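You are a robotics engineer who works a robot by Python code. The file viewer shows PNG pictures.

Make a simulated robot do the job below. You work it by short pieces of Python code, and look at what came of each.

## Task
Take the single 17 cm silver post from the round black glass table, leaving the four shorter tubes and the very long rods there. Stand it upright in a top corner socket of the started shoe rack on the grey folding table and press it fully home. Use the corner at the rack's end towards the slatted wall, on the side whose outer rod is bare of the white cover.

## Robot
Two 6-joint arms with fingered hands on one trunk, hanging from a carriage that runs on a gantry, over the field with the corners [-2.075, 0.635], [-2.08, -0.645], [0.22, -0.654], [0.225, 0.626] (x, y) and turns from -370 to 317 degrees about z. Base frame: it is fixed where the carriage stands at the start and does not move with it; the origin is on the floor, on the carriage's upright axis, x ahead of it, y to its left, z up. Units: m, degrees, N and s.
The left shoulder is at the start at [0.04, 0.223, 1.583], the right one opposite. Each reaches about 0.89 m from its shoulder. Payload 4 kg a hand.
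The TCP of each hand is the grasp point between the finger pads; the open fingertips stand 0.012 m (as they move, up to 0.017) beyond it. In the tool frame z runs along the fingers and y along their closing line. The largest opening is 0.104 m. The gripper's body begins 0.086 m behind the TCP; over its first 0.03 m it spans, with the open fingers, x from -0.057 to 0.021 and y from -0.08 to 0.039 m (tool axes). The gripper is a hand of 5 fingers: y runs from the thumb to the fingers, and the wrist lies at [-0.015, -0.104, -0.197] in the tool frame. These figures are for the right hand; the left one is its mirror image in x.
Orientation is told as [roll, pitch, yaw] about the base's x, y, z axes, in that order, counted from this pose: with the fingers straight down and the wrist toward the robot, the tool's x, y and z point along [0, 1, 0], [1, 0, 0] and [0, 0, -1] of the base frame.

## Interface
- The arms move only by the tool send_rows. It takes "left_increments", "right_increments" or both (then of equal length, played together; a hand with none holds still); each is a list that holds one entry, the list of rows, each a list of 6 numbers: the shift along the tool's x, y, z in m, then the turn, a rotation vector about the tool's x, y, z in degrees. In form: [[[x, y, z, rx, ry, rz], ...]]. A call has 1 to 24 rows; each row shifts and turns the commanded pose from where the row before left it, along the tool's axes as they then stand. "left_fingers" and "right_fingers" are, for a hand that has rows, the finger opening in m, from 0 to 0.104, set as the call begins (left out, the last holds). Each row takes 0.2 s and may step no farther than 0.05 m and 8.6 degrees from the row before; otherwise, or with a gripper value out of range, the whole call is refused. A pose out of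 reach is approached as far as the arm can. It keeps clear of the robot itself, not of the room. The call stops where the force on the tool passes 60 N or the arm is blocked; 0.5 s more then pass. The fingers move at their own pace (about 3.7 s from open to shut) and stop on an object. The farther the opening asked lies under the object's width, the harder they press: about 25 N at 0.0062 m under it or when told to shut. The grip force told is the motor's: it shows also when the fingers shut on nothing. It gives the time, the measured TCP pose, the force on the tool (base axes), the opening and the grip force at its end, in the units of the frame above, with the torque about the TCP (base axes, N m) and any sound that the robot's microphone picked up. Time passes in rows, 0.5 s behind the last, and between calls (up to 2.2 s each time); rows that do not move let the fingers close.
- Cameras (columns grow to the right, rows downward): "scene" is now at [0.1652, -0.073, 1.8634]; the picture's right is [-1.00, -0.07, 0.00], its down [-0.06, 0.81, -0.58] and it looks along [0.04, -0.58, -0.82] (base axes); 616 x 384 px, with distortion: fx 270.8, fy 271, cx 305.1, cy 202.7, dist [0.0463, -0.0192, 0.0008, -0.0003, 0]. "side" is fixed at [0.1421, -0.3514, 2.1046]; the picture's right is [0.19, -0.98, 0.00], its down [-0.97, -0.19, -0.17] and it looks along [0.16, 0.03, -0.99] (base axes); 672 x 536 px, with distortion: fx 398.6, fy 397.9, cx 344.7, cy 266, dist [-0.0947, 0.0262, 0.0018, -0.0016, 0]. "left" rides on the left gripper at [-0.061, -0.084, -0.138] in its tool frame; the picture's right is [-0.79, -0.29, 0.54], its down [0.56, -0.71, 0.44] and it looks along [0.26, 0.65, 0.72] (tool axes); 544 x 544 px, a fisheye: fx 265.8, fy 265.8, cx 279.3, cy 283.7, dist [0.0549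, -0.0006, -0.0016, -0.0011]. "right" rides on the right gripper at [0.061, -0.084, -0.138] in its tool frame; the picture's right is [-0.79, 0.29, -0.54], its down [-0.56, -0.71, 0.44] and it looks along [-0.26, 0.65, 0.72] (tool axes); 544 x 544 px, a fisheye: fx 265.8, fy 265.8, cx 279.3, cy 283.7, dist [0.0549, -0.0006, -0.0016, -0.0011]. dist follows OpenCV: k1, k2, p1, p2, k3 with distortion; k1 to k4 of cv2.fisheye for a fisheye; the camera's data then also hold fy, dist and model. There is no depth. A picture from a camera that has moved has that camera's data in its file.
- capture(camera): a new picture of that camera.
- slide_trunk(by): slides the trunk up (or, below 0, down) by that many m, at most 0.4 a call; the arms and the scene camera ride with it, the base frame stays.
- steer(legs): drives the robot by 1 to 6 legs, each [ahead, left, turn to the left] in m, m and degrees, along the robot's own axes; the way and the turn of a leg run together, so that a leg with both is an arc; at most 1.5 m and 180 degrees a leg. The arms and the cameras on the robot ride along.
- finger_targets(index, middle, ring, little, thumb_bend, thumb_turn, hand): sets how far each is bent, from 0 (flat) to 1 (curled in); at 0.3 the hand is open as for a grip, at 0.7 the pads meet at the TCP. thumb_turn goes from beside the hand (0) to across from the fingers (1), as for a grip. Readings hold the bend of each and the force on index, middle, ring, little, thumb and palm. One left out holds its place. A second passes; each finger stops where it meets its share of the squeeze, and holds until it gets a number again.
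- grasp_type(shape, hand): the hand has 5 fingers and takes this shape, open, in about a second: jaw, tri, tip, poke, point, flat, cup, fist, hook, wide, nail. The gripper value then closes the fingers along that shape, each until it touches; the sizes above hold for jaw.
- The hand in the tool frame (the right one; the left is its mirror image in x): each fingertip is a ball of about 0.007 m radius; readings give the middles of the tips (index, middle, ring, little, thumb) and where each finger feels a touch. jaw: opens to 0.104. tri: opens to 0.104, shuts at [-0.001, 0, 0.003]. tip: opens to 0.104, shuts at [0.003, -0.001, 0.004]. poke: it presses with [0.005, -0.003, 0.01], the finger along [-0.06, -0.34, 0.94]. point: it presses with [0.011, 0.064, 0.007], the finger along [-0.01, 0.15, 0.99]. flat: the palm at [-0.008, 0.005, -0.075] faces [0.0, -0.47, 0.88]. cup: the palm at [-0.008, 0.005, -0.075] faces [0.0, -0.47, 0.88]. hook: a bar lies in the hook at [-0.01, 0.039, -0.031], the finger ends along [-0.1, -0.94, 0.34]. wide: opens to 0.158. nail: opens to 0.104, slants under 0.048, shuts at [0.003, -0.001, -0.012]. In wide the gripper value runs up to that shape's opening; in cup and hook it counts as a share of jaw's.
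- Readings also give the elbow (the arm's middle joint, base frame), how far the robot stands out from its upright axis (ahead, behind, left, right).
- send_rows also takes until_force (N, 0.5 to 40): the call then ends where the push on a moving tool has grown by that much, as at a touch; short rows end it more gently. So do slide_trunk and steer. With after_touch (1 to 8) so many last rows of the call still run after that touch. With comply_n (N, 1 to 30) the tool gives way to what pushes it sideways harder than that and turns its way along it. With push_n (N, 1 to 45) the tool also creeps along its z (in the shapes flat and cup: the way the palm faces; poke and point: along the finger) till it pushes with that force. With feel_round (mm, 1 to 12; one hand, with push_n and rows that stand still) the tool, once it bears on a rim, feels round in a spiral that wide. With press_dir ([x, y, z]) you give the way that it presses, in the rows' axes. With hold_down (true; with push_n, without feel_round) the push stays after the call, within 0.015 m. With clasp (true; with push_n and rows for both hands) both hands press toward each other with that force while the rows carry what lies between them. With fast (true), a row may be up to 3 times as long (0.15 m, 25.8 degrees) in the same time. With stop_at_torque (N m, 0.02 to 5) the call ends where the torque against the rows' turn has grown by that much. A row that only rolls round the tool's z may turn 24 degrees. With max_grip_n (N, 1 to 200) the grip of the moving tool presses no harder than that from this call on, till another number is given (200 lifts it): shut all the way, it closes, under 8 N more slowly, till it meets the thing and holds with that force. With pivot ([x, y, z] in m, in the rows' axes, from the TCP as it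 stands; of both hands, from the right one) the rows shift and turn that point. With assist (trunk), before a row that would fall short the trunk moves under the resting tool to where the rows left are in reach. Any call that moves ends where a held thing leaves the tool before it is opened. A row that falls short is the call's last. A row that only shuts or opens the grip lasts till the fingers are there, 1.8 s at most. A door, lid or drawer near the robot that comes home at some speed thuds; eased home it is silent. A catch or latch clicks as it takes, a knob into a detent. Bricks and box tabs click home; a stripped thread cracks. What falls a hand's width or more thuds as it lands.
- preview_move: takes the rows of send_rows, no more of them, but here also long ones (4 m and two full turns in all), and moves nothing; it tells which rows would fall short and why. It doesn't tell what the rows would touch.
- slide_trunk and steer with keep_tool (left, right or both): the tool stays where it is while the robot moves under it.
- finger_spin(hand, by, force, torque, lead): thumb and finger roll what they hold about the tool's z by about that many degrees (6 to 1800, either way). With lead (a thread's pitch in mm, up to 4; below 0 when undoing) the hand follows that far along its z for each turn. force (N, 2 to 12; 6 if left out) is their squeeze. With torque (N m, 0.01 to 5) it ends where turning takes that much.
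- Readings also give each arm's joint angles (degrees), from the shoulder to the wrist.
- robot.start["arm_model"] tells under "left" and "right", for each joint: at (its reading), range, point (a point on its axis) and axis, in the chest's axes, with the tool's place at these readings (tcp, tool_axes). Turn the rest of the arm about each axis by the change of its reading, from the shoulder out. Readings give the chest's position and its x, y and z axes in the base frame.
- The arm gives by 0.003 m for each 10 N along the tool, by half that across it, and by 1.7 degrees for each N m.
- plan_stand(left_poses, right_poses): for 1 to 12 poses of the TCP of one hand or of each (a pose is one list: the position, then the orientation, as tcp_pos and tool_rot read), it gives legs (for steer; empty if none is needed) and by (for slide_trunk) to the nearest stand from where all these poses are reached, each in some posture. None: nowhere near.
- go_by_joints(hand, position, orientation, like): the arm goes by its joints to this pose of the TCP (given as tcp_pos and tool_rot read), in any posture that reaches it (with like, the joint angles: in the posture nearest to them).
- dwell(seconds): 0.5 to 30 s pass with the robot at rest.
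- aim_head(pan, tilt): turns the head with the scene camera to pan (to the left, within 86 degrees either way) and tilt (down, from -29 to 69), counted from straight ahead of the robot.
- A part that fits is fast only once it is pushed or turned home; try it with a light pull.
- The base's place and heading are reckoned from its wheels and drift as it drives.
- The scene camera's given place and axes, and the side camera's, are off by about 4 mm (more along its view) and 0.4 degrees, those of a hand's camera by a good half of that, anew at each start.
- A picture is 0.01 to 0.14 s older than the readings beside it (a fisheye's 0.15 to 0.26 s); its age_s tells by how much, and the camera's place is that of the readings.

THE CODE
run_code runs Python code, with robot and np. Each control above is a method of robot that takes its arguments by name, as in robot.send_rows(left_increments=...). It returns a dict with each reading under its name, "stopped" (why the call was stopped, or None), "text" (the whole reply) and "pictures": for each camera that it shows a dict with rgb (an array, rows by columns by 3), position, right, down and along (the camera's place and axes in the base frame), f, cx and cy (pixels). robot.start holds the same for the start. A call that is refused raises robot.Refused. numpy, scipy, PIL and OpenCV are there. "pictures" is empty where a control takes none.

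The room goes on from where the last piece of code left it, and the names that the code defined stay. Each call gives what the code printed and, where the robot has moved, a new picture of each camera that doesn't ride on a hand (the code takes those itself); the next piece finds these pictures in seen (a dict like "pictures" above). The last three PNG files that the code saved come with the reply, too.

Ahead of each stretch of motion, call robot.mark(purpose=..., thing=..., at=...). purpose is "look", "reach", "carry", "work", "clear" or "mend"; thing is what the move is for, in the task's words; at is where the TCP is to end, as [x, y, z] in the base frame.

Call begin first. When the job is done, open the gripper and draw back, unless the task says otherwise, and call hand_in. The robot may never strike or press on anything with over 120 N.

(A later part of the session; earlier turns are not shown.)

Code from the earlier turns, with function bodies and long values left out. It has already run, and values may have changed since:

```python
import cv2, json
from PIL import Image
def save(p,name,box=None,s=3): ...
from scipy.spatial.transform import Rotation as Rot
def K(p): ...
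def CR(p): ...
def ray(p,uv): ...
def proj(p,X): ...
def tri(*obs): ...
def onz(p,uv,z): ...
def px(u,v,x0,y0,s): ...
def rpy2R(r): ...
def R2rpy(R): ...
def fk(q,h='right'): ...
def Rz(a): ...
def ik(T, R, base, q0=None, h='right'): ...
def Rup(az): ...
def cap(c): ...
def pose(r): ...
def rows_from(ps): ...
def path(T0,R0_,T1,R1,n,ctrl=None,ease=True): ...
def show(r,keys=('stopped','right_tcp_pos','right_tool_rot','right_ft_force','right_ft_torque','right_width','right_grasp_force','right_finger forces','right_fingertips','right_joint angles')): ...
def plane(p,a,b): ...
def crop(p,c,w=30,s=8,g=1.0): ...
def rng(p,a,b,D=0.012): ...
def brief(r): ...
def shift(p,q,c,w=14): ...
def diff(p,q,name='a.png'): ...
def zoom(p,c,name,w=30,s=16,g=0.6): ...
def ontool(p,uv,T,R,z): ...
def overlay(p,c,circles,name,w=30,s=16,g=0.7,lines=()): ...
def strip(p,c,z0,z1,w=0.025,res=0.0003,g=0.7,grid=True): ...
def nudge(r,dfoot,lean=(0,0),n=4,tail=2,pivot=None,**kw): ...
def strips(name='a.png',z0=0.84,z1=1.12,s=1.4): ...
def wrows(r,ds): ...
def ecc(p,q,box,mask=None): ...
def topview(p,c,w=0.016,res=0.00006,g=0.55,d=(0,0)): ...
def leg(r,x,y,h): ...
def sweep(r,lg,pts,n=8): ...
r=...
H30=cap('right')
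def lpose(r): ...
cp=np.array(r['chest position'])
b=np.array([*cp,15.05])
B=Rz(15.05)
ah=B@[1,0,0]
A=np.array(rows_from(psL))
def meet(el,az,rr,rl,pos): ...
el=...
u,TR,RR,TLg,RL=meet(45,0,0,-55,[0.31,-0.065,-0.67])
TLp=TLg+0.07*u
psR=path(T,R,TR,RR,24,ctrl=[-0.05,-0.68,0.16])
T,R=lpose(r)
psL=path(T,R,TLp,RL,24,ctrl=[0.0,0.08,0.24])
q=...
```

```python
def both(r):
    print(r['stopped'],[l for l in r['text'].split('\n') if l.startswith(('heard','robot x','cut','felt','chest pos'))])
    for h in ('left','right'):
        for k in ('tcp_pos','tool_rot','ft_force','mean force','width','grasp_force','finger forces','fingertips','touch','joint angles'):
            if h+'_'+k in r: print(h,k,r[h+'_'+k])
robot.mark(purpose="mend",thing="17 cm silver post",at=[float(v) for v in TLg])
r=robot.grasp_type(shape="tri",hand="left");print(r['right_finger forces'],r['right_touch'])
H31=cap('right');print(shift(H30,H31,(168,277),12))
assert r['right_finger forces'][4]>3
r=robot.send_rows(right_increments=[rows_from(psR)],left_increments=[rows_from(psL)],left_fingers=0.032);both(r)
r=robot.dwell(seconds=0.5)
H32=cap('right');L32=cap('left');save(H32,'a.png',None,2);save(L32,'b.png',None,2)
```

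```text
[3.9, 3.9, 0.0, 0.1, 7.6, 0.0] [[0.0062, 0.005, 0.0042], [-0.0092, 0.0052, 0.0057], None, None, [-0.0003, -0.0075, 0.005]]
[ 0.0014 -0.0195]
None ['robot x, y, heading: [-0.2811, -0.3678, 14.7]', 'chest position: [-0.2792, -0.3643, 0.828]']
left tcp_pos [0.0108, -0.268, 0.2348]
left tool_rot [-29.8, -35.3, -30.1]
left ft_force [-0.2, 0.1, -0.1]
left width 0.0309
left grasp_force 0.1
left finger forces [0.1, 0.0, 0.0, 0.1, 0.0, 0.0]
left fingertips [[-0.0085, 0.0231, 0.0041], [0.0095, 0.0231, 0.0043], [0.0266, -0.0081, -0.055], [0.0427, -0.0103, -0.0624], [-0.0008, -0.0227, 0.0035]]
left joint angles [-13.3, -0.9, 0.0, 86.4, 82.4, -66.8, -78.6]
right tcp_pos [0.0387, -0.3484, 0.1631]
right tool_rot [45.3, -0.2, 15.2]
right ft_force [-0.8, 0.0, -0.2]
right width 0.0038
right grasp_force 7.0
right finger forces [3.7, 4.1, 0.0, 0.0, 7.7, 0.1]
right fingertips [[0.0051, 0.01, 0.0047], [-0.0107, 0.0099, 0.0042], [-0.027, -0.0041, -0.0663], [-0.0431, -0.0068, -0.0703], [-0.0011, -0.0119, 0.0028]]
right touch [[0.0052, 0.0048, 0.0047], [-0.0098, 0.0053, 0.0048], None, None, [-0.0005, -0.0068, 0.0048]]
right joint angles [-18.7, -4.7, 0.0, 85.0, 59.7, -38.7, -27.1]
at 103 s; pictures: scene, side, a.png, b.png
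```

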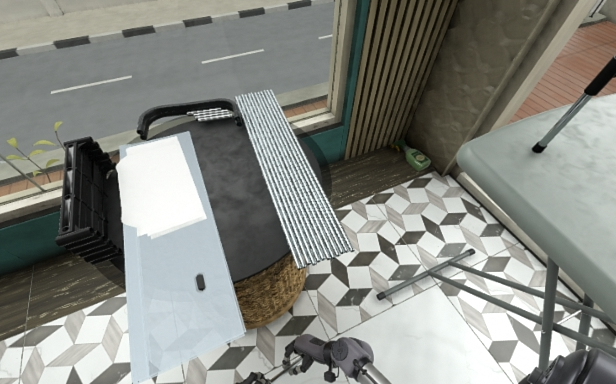

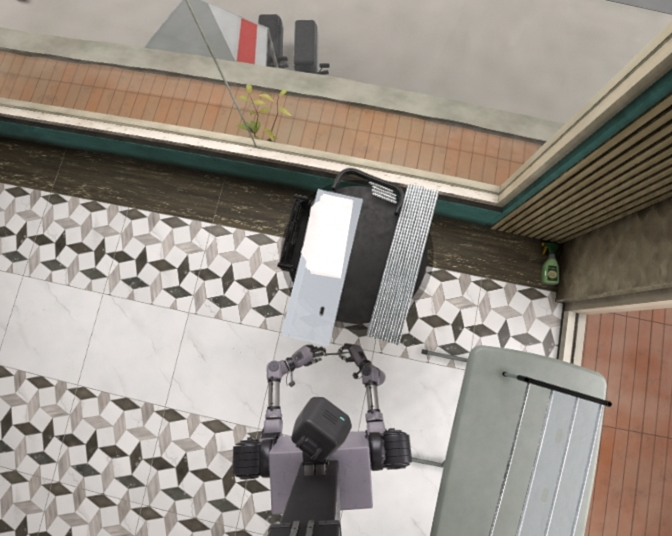

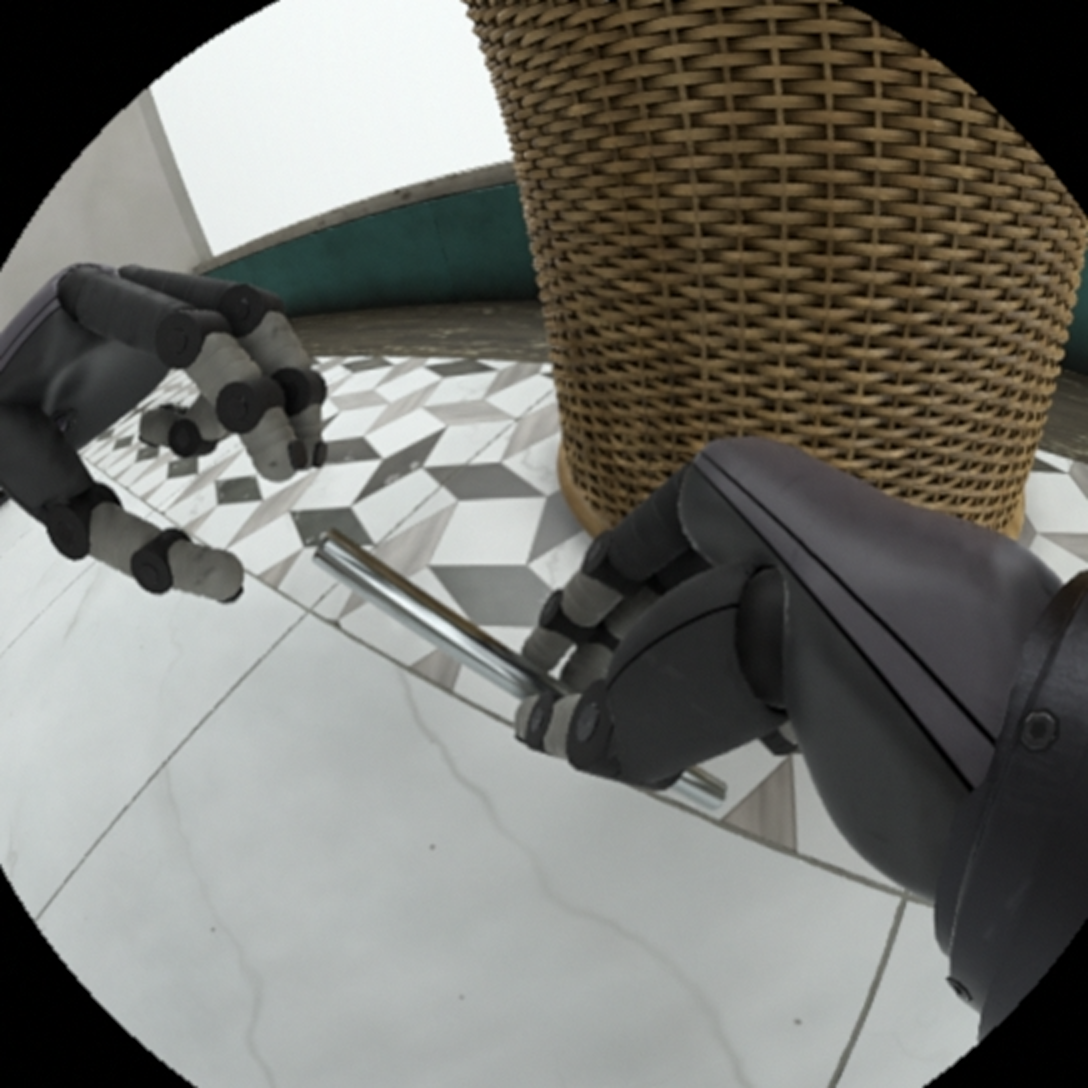

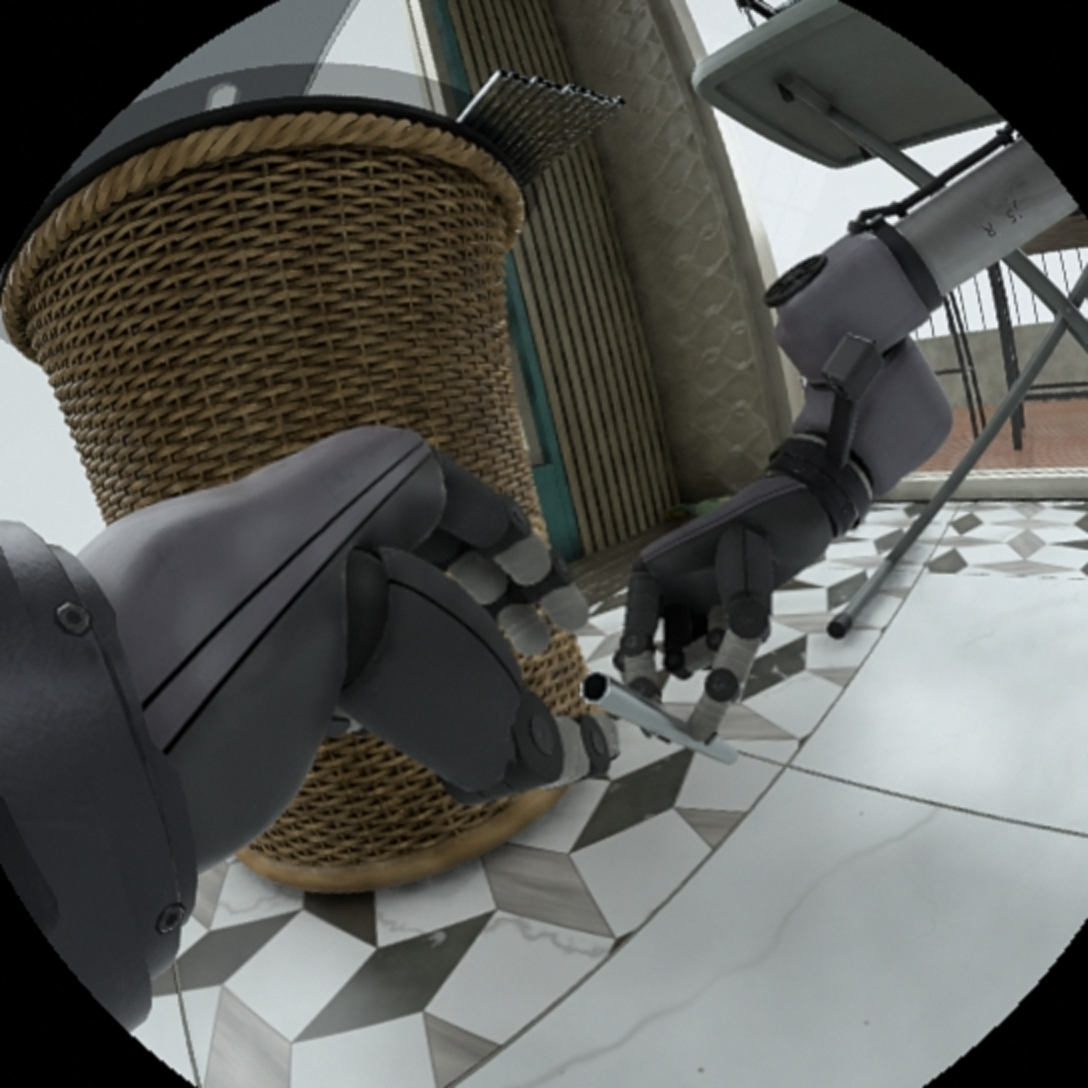

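```python
TL,RLm=lpose(r);TRm,RRm=pose(r)
def balls(p,c,pts,name,w=60,s=9,rad=0.0072,g=0.6,extra=()):
    im,o=crop(p,c,w,s,g);im=im.copy()
    cs=[(X,X-p['position'],rad,(0,255,0)) for X in pts]+list(extra)
    for cen,n,rd,col in cs:
        n=np.array(n,float);n/=np.linalg.norm(n);u_=np.cross(n,[1,0.3,0.1]);u_/=np.linalg.norm(u_);v=np.cross(n,u_)
        t=np.linspace(0,2*np.pi,48);X=cen+rd*(np.outer(np.cos(t),u_)+np.outer(np.sin(t),v))
        cv2.polylines(im,[np.round((proj(p,X)-o+.5)*s-.5).astype(np.int32)],True,col,1,cv2.LINE_AA)
    Image.fromarray(im).save(name);return o
top,e1=tri((H32,px(322,541,0,0,2)),(L32,px(594,687,0,0,2)));bot,e2=tri((H32,px(715,795,0,0,2)),(L32,px(730,755,0,0,2)))
print(top,e1,bot,e2,np.linalg.norm(top-bot))
print('in R',RRm.T@(top-TRm),RRm.T@(bot-TRm));print('in L',RLm.T@(top-TL),RLm.T@(bot-TL))
tips=[TL+RLm@r['left_fingertips'][i] for i in (0,1,4)]+[TRm+RRm@r['right_fingertips'][i] for i in (0,1,4)]
ex=[(top,top-bot,0.00625,(255,0,0)),(bot,top-bot,0.00625,(255,0,0))]
print(balls(H32,(135,260),tips,'a.png',55,10,extra=ex));print(balls(L32,(310,340),tips,'b.png',70,8,extra=ex));print(balls(H32,(310,360),tips,'c.png',62,8,extra=ex))
```

```text
[ 0.0212 -0.2863  0.2173] [np.float64(0.0012156559763614651), np.float64(0.0012156559763614537)] [ 0.0494 -0.4043  0.097 ] [np.float64(0.0014545544952611117), np.float64(0.0014545544952610707)] 0.17078820646887116
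in R [0.084  0.     0.0069] [-0.0868 -0.0041  0.0053]
in L [0.0036 0.0047 0.0267] [0.0004 0.0034 0.1974]
(80, 205)
(240, 270)
(248, 298)
at 103 s; pictures: a.png, b.png, c.png
```

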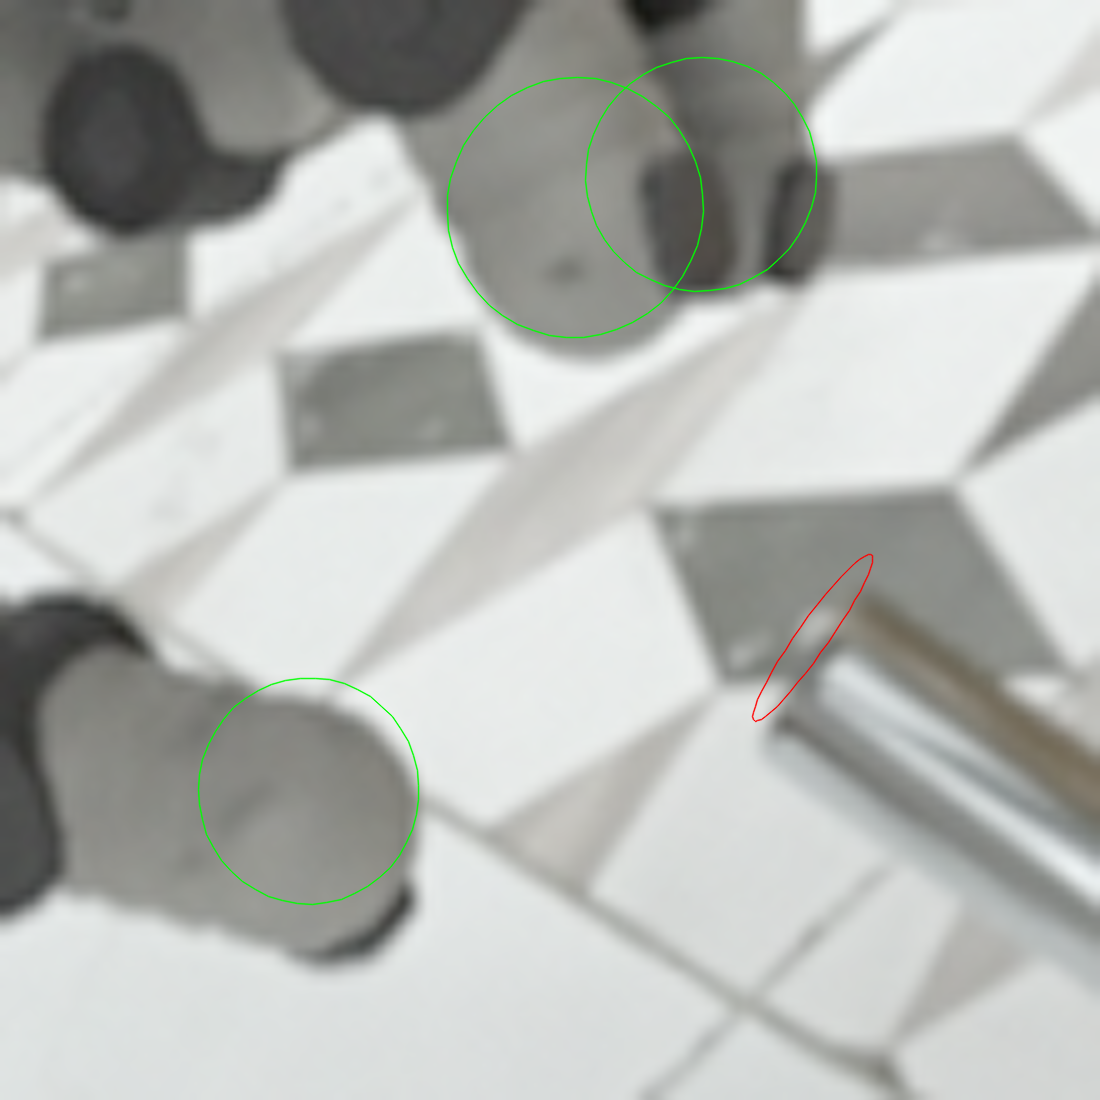

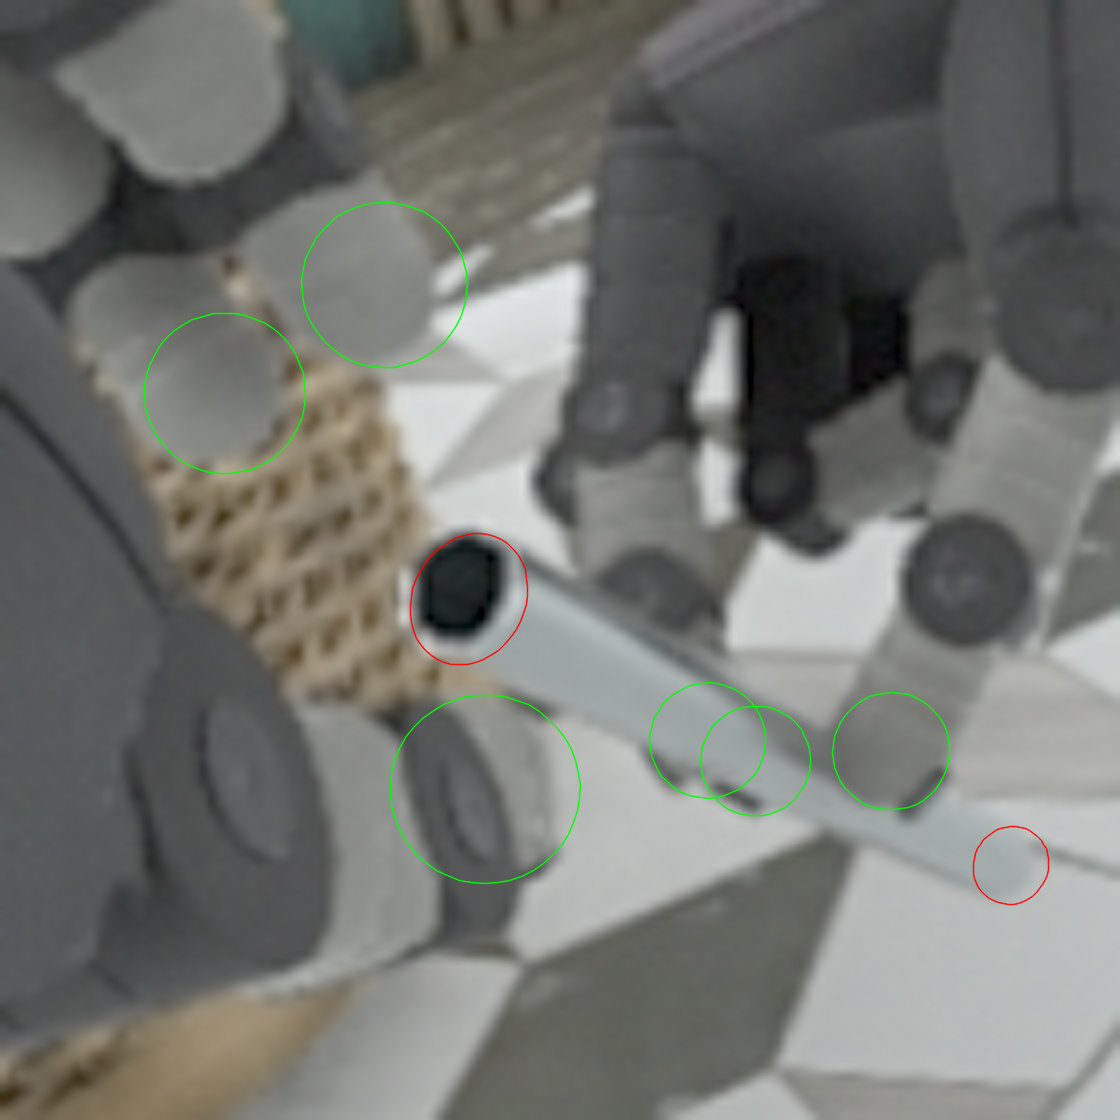

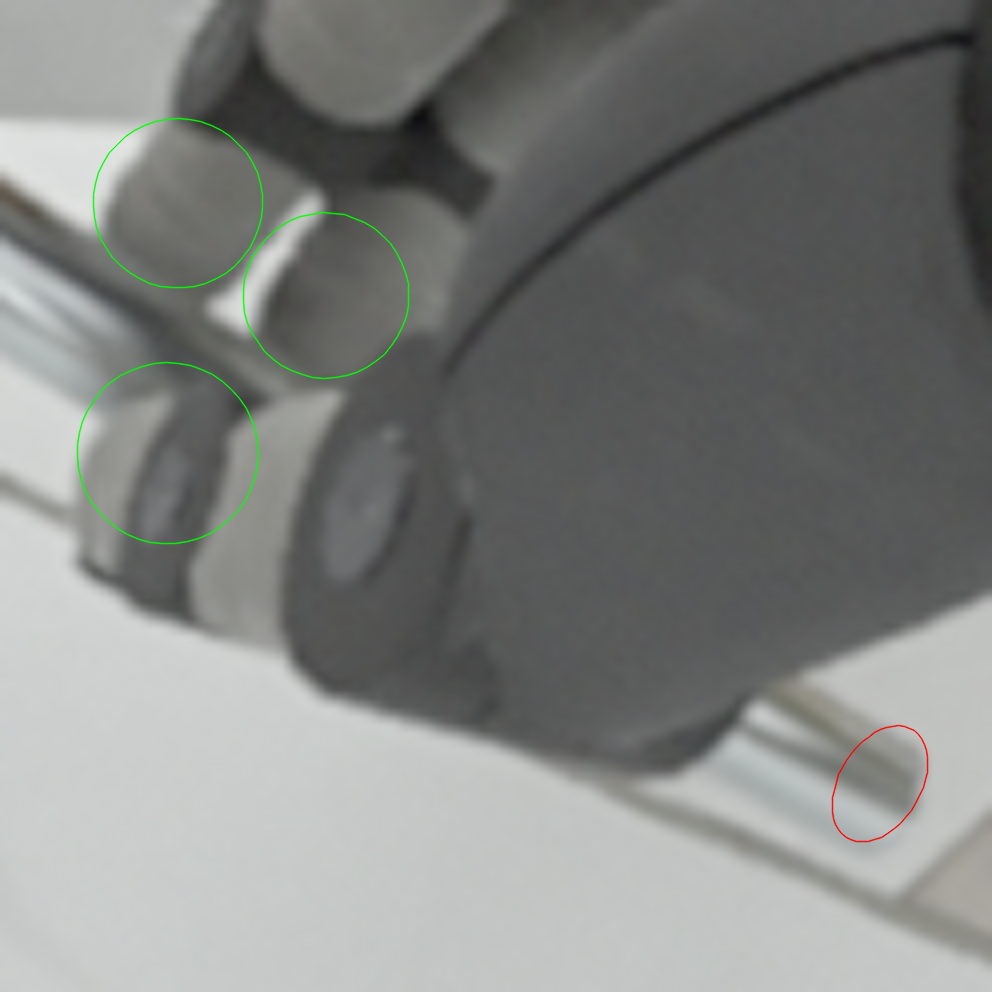

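```python
fH=lambda u_,v:px(u_,v,80,205,10);fL=lambda u_,v:px(u_,v,240,270,8)
inL=lambda X:RLm.T@(X-TL)
tt=[inL(tri((H32,fH(*a)),(L32,fL(*c)))[0]) for a,c in (((583,232),(358,285)),((700,190),(205,387)),((300,820),(465,785)))]
nom=np.array([r['left_fingertips'][i] for i in (0,1,4)]);print(np.array(tt),nom);bias=(np.array(tt)-nom).mean(0);print(bias)
tL=inL(tri((H32,fH(815,672)),(L32,fL(459,590)))[0])-bias
bL=inL(tri((H32,px(878,797,248,298,8)),(L32,fL(1000,862)))[0])-bias;print(tL,bL)
print('right pinch in L',inL(TRm+RRm@[-0.001,-0.001,0.0063]))
```

```text
[[-0.0068  0.0227  0.0038]
 [ 0.0104  0.0229  0.0037]
 [-0.0005 -0.0235  0.0031]] [[-0.0085  0.0231  0.0041]
 [ 0.0095  0.0231  0.0043]
 [-0.0008 -0.0227  0.0035]]
[ 0.001  -0.0005 -0.0004]
[0.0025 0.0049 0.0276] [-0.0003  0.0038  0.198 ]
right pinch in L [0.003  0.0044 0.1117]
at 103 s; pictures: none, as the robot has not moved
```

```python
Tn=TL+RLm@[0.0006,0.0034,0.069];Rn=RLm@Rot.from_rotvec([0.35,-0.9,0],degrees=True).as_matrix()
rows=rows_from(path(TL,RLm,Tn,Rn,9,ctrl=TL+RLm@[0.001,0.004,0.02]))+[[0]*6]*2
r=robot.send_rows(left_increments=[rows],left_fingers=0.024);both(r)
H33=cap('right');L33=cap('left');TL,RLm=lpose(r);TRm,RRm=pose(r)
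tips=[TL+RLm@r['left_fingertips'][i] for i in (0,1,4)]
g0=TL+RLm@[0.0015,0.0012,0.0037];ex=[(g0+RLm[:,2]*d,RLm[:,2],0.00625,(255,0,0)) for d in (-0.045,0,0.125)]
print(balls(H33,(215,310),tips,'a.png',68,8,extra=ex));print(balls(L33,(290,340),tips,'b.png',80,7,extra=ex))
```

```text
None ['robot x, y, heading: [-0.2812, -0.3677, 14.7]', 'chest position: [-0.2796, -0.3642, 0.828]']
left tcp_pos [0.0281, -0.3151, 0.1866]
left tool_rot [-30.5, -34.9, -30.3]
left ft_force [0.5, -1.1, 0.2]
left mean force [0.06, 0.4, -0.18]
left width 0.022
left grasp_force 0.0
left finger forces [0.0, 0.0, 0.0, 0.1, 0.1, 0.1]
left fingertips [[-0.0074, 0.019, 0.0035], [0.0094, 0.0187, 0.0045], [0.0266, -0.0081, -0.055], [0.0427, -0.0103, -0.0624], [-0.0006, -0.0199, 0.0031]]
left joint angles [-6.2, -6.0, 0.0, 68.7, 81.8, -64.4, -89.3]
right tcp_pos [0.038, -0.3479, 0.1627]
right tool_rot [45.4, -0.2, 15.2]
right ft_force [-0.8, 0.5, -0.8]
right mean force [-0.21, 0.15, -0.3]
right width 0.0038
right grasp_force 7.1
right finger forces [3.7, 4.1, 0.0, 0.0, 7.7, 0.1]
right fingertips [[0.0051, 0.01, 0.0047], [-0.0107, 0.0099, 0.0042], [-0.027, -0.0041, -0.0663], [-0.0431, -0.0068, -0.0703], [-0.0011, -0.0119, 0.0028]]
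right touch [[0.0063, 0.0049, 0.0047], [-0.0105, 0.0054, 0.0046], None, None, [-0.0018, -0.0075, 0.0049]]
right joint angles [-18.8, -4.7, 0.0, 85.0, 59.7, -38.7, -27.1]
(147, 242)
(210, 260)
at 106 s; pictures: scene, side, a.png, b.png
```

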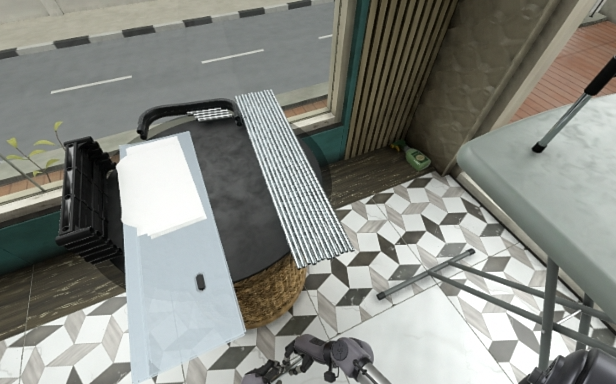

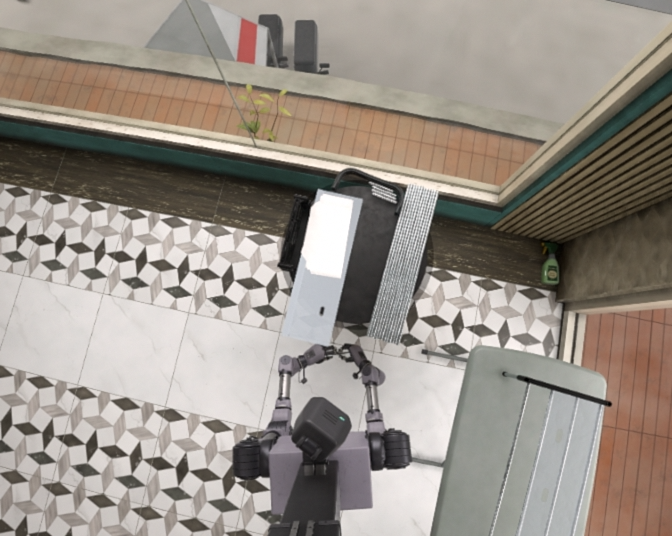

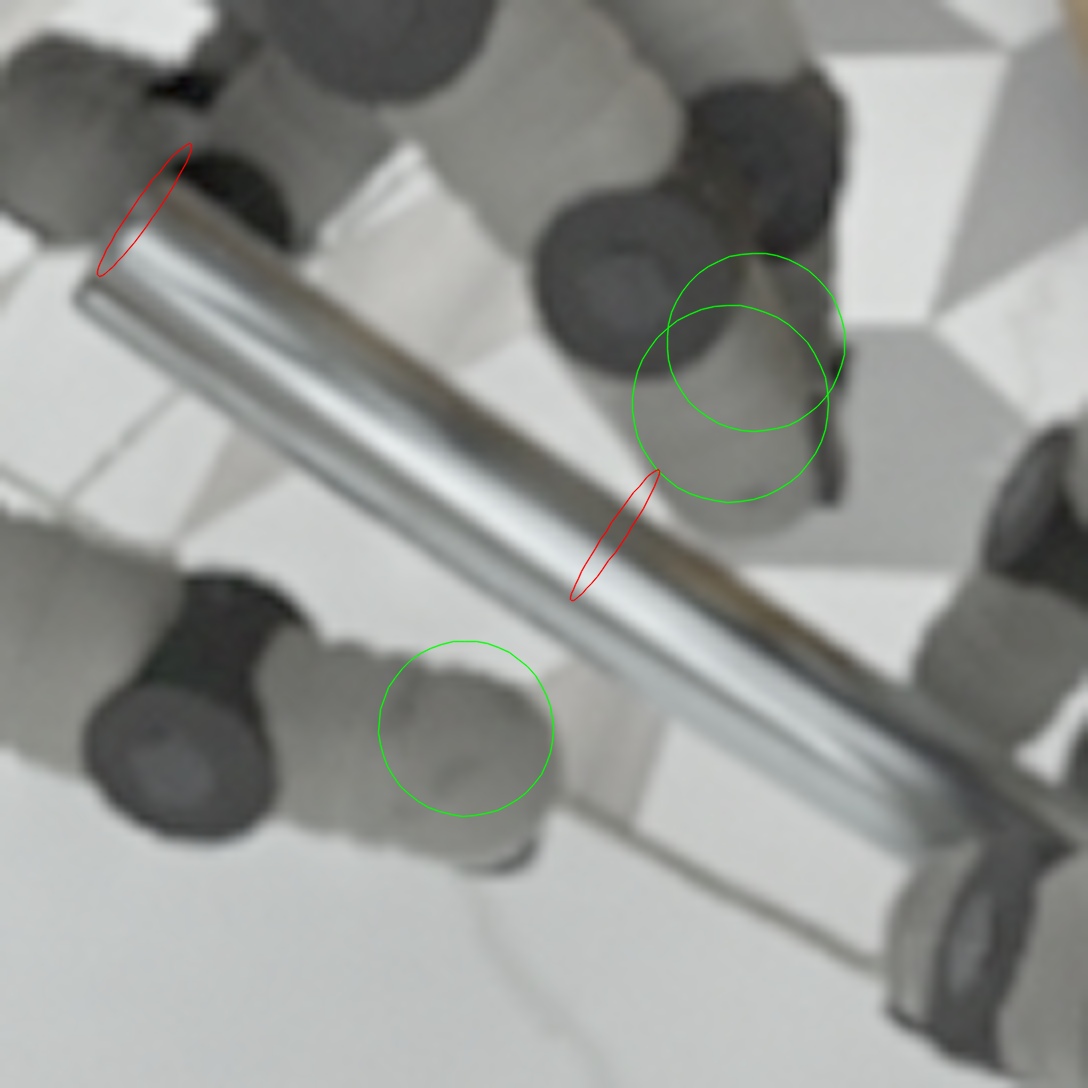

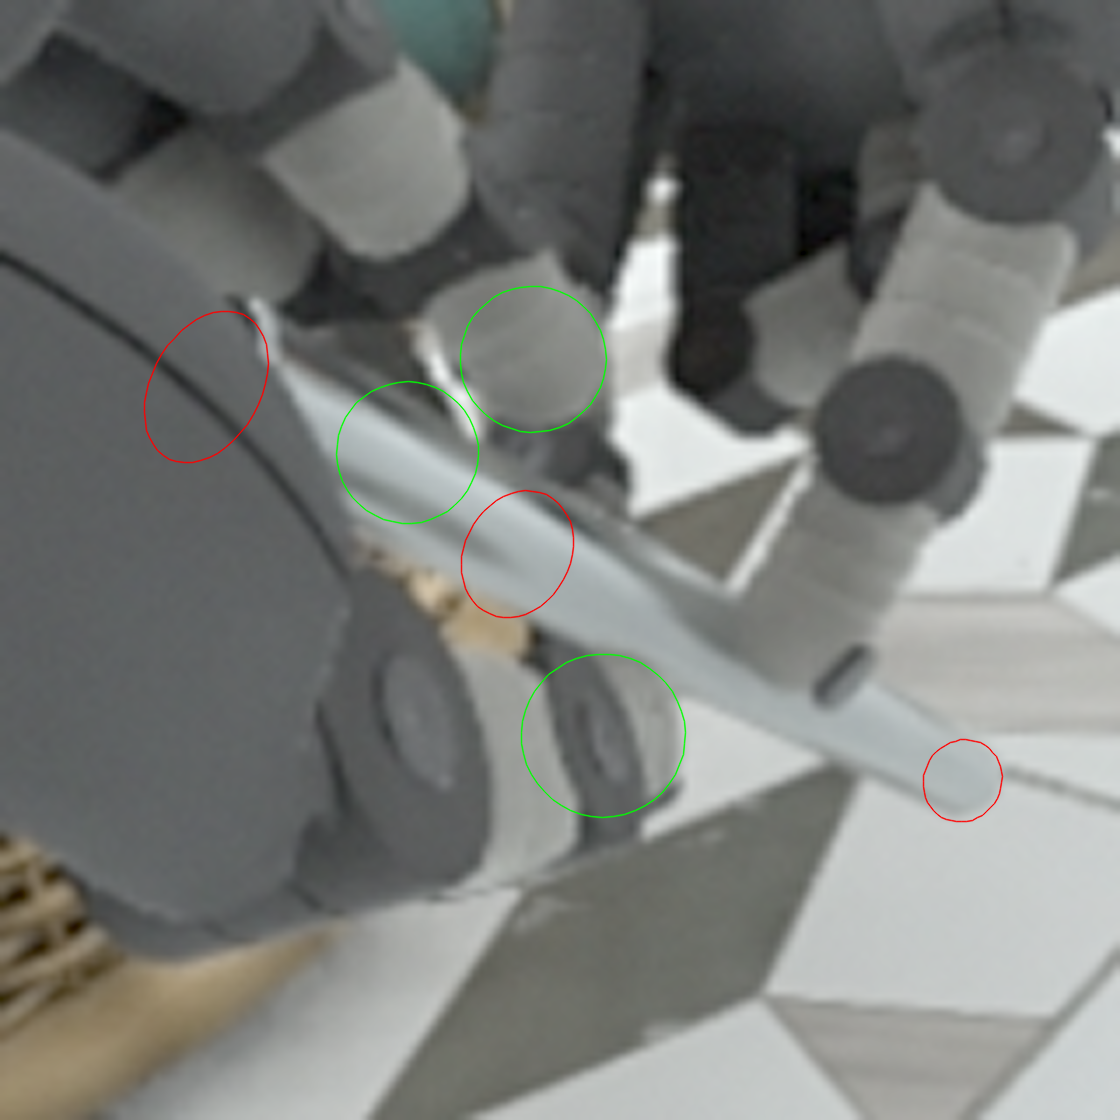

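```python
r=robot.send_rows(left_increments=[[[0]*6]*6],left_fingers=0.0,max_grip_n=7.5);both(r)
H34=cap('right');L34=cap('left')
zoom(H34,(215,310),'a.png',68,8);zoom(L34,(290,340),'b.png',80,7)
```

```text
None ['robot x, y, heading: [-0.2812, -0.3677, 14.7]', 'chest position: [-0.2796, -0.3643, 0.828]']
left tcp_pos [0.0281, -0.3152, 0.1866]
left tool_rot [-30.5, -34.9, -30.4]
left ft_force [0.4, -0.6, 1.3]
left mean force [-0.33, -0.05, 0.11]
left width 0.0029
left grasp_force 5.4
left finger forces [1.7, 4.5, 0.0, 0.0, 5.3, 0.0]
left fingertips [[-0.0061, 0.006, 0.0038], [0.0095, 0.0113, 0.0037], [0.0271, -0.0045, -0.0643], [0.0432, -0.0089, -0.069], [-0.0002, -0.0103, 0.0033]]
left touch [[-0.0011, 0.0031, 0.0048], [0.0074, 0.0069, 0.0041], None, None, [0.0012, -0.0038, 0.0029]]
left joint angles [-6.2, -6.0, 0.0, 68.8, 81.8, -64.4, -89.2]
right tcp_pos [0.0383, -0.348, 0.1627]
right tool_rot [45.3, -0.2, 15.1]
right ft_force [1.0, 0.5, 0.1]
right mean force [0.31, 0.02, -0.35]
right width 0.0045
right grasp_force 6.9
right finger forces [4.5, 3.7, 0.0, 0.1, 7.4, 0.0]
right fingertips [[0.0065, 0.0101, 0.0047], [-0.0098, 0.0083, 0.0027], [-0.027, -0.0041, -0.0663], [-0.0431, -0.0068, -0.0703], [-0.0003, -0.0116, 0.0031]]
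right touch [[0.008, 0.0056, 0.0053], [-0.0104, 0.0037, 0.0033], None, None, [0.0001, -0.0067, 0.0055]]
right joint angles [-18.8, -4.7, 0.0, 85.0, 59.7, -38.7, -27.0]
at 108 s; pictures: scene, side, a.png, b.png
```

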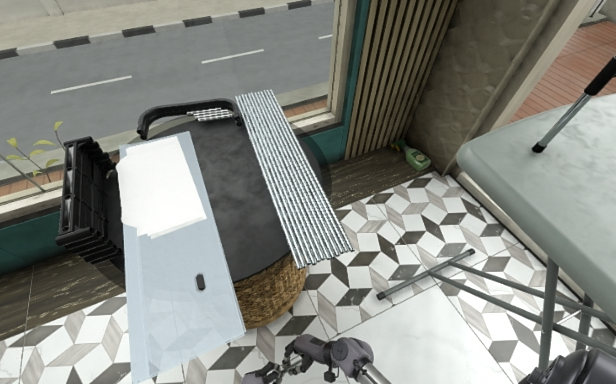

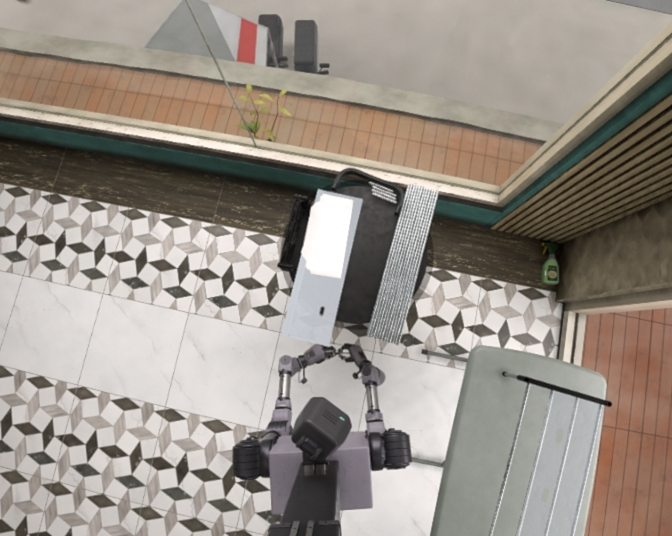

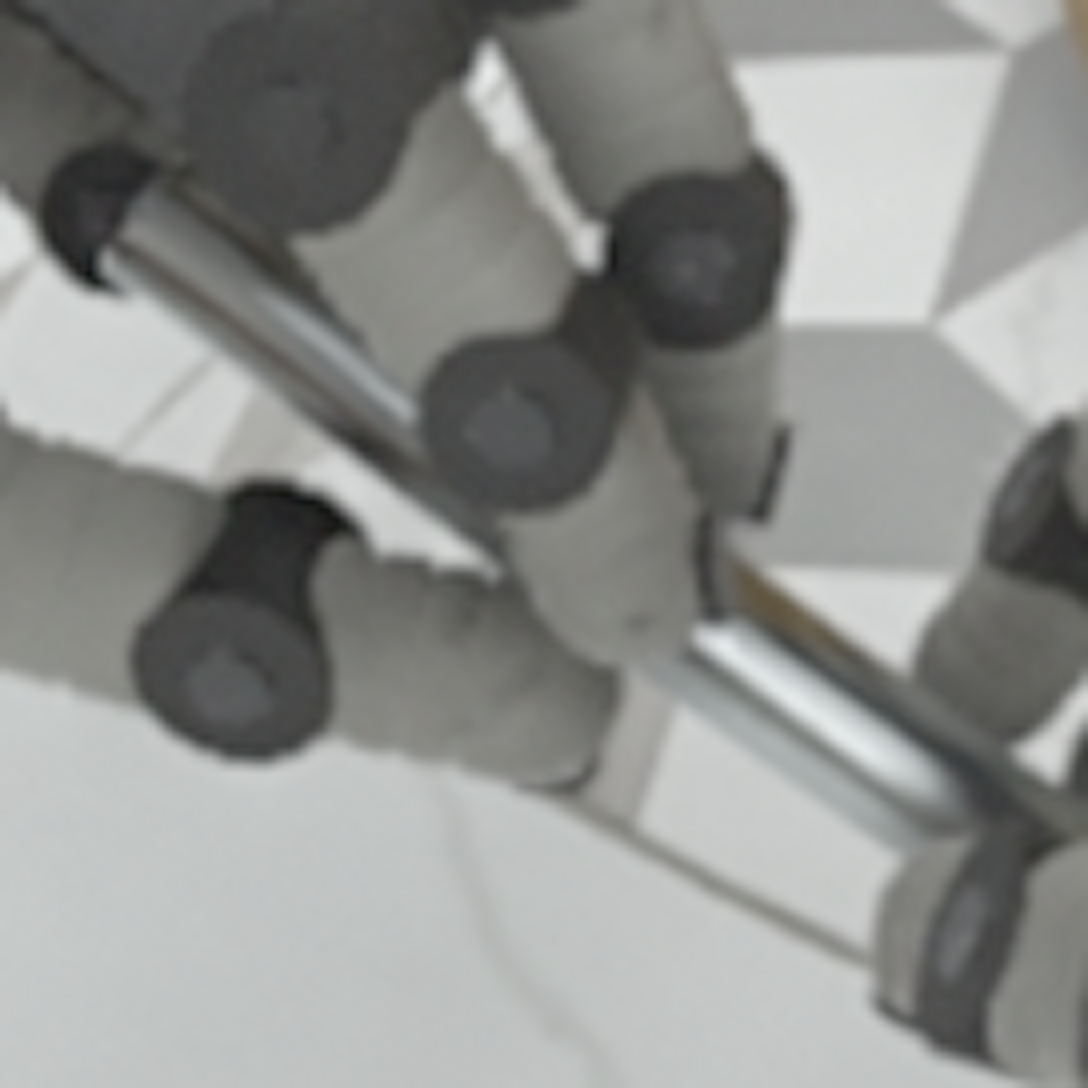

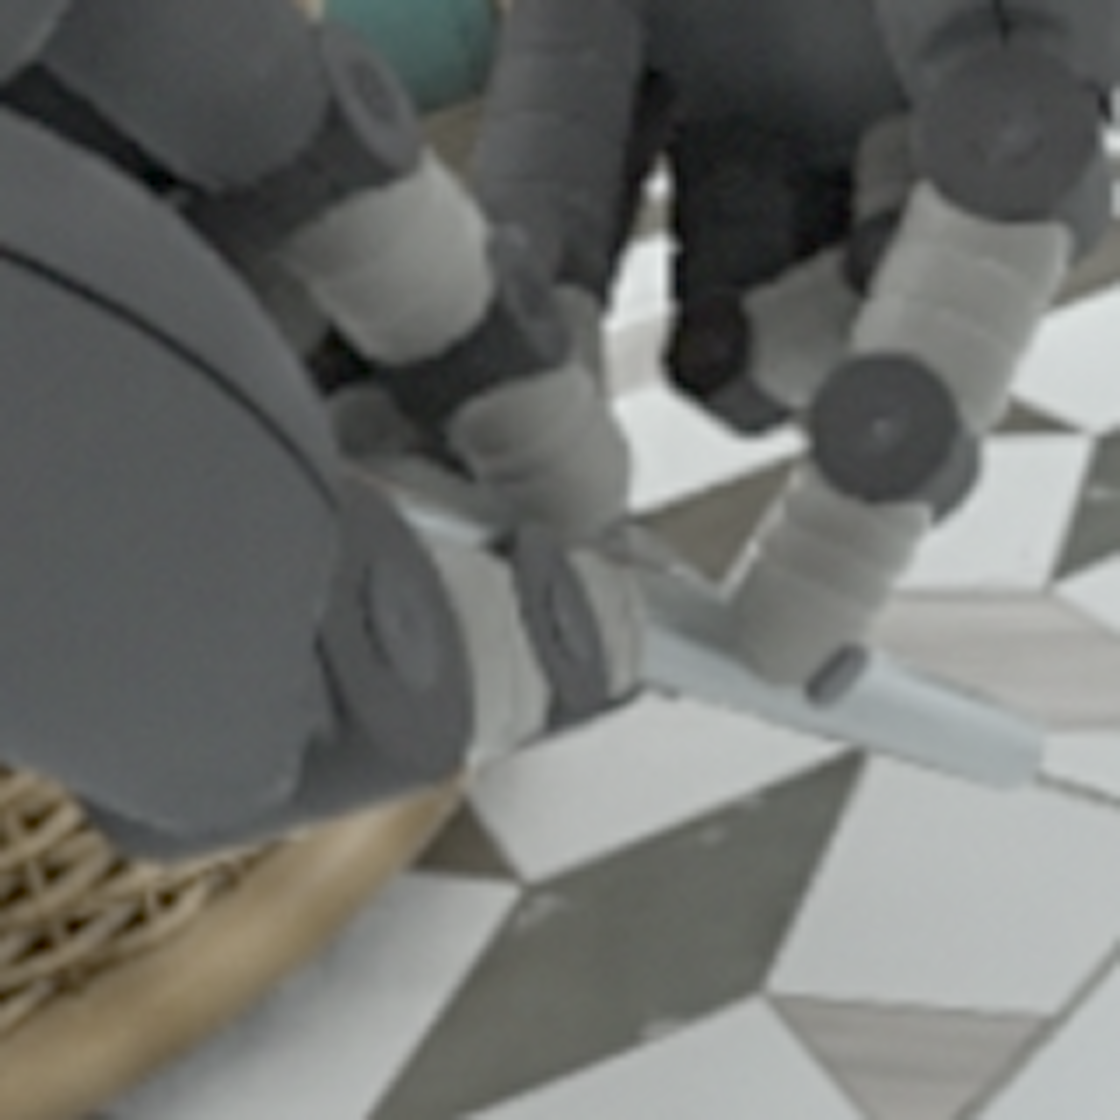

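```python
print(r['left_bend'])
def lf(r):
    print(r['stopped'],[l for l in r['text'].split('\n') if l.startswith(('heard','felt','cut'))])
    for k in ('left_tcp_pos','left_tool_rot','left_ft_force','left_mean force','left_bend','left_grasp_force','left_finger forces','left_fingertips','left_touch','right_finger forces','right_touch'):
        if k in r: print(' ',k,r[k])
r=robot.finger_targets(index=0.675,thumb_bend=0.655,hand="left");lf(r)
H35=cap('right');L35=cap('left');TL,RLm=lpose(r)
g0=TL+RLm@[0.001,0.0005,0.0037];ex=[(g0+RLm[:,2]*d,RLm[:,2],0.00625,(255,0,0)) for d in (-0.045,0,0.125)]
tips=[TL+RLm@r['left_fingertips'][i] for i in (0,1,4)]
print(balls(H35,(215,310),tips,'a.png',68,8,extra=ex));print(balls(L35,(290,340),tips,'b.png',80,7,extra=ex))
```

```text
[0.7, 0.67, 1.0, 1.0, 0.69, 1.0]
None []
  left_tcp_pos [0.0282, -0.3151, 0.1866]
  left_tool_rot [-30.5, -34.9, -30.4]
  left_ft_force [-0.4, 1.2, 0.1]
  left_mean force [-0.15, -0.14, 0.1]
  left_bend [0.69, 0.66, 1.0, 1.0, 0.66, 1.0]
  left_grasp_force 0.1
  left_finger forces [0.1, 0.0, 0.0, 0.0, 0.0, 0.1]
  left_fingertips [[-0.0055, 0.0098, 0.0043], [0.0101, 0.0122, 0.0042], [0.0271, -0.0045, -0.0643], [0.0435, -0.0087, -0.0699], [0.0011, -0.0151, 0.003]]
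  right_finger forces [3.6, 4.3, 0.0, 0.0, 8.0, 0.0]
  right_touch [[0.0072, 0.0067, 0.0049], [-0.0101, 0.0048, 0.004], None, None, [-0.0008, -0.007, 0.0041]]
(147, 242)
(210, 260)
at 109 s; pictures: scene, side, a.png, b.png
```

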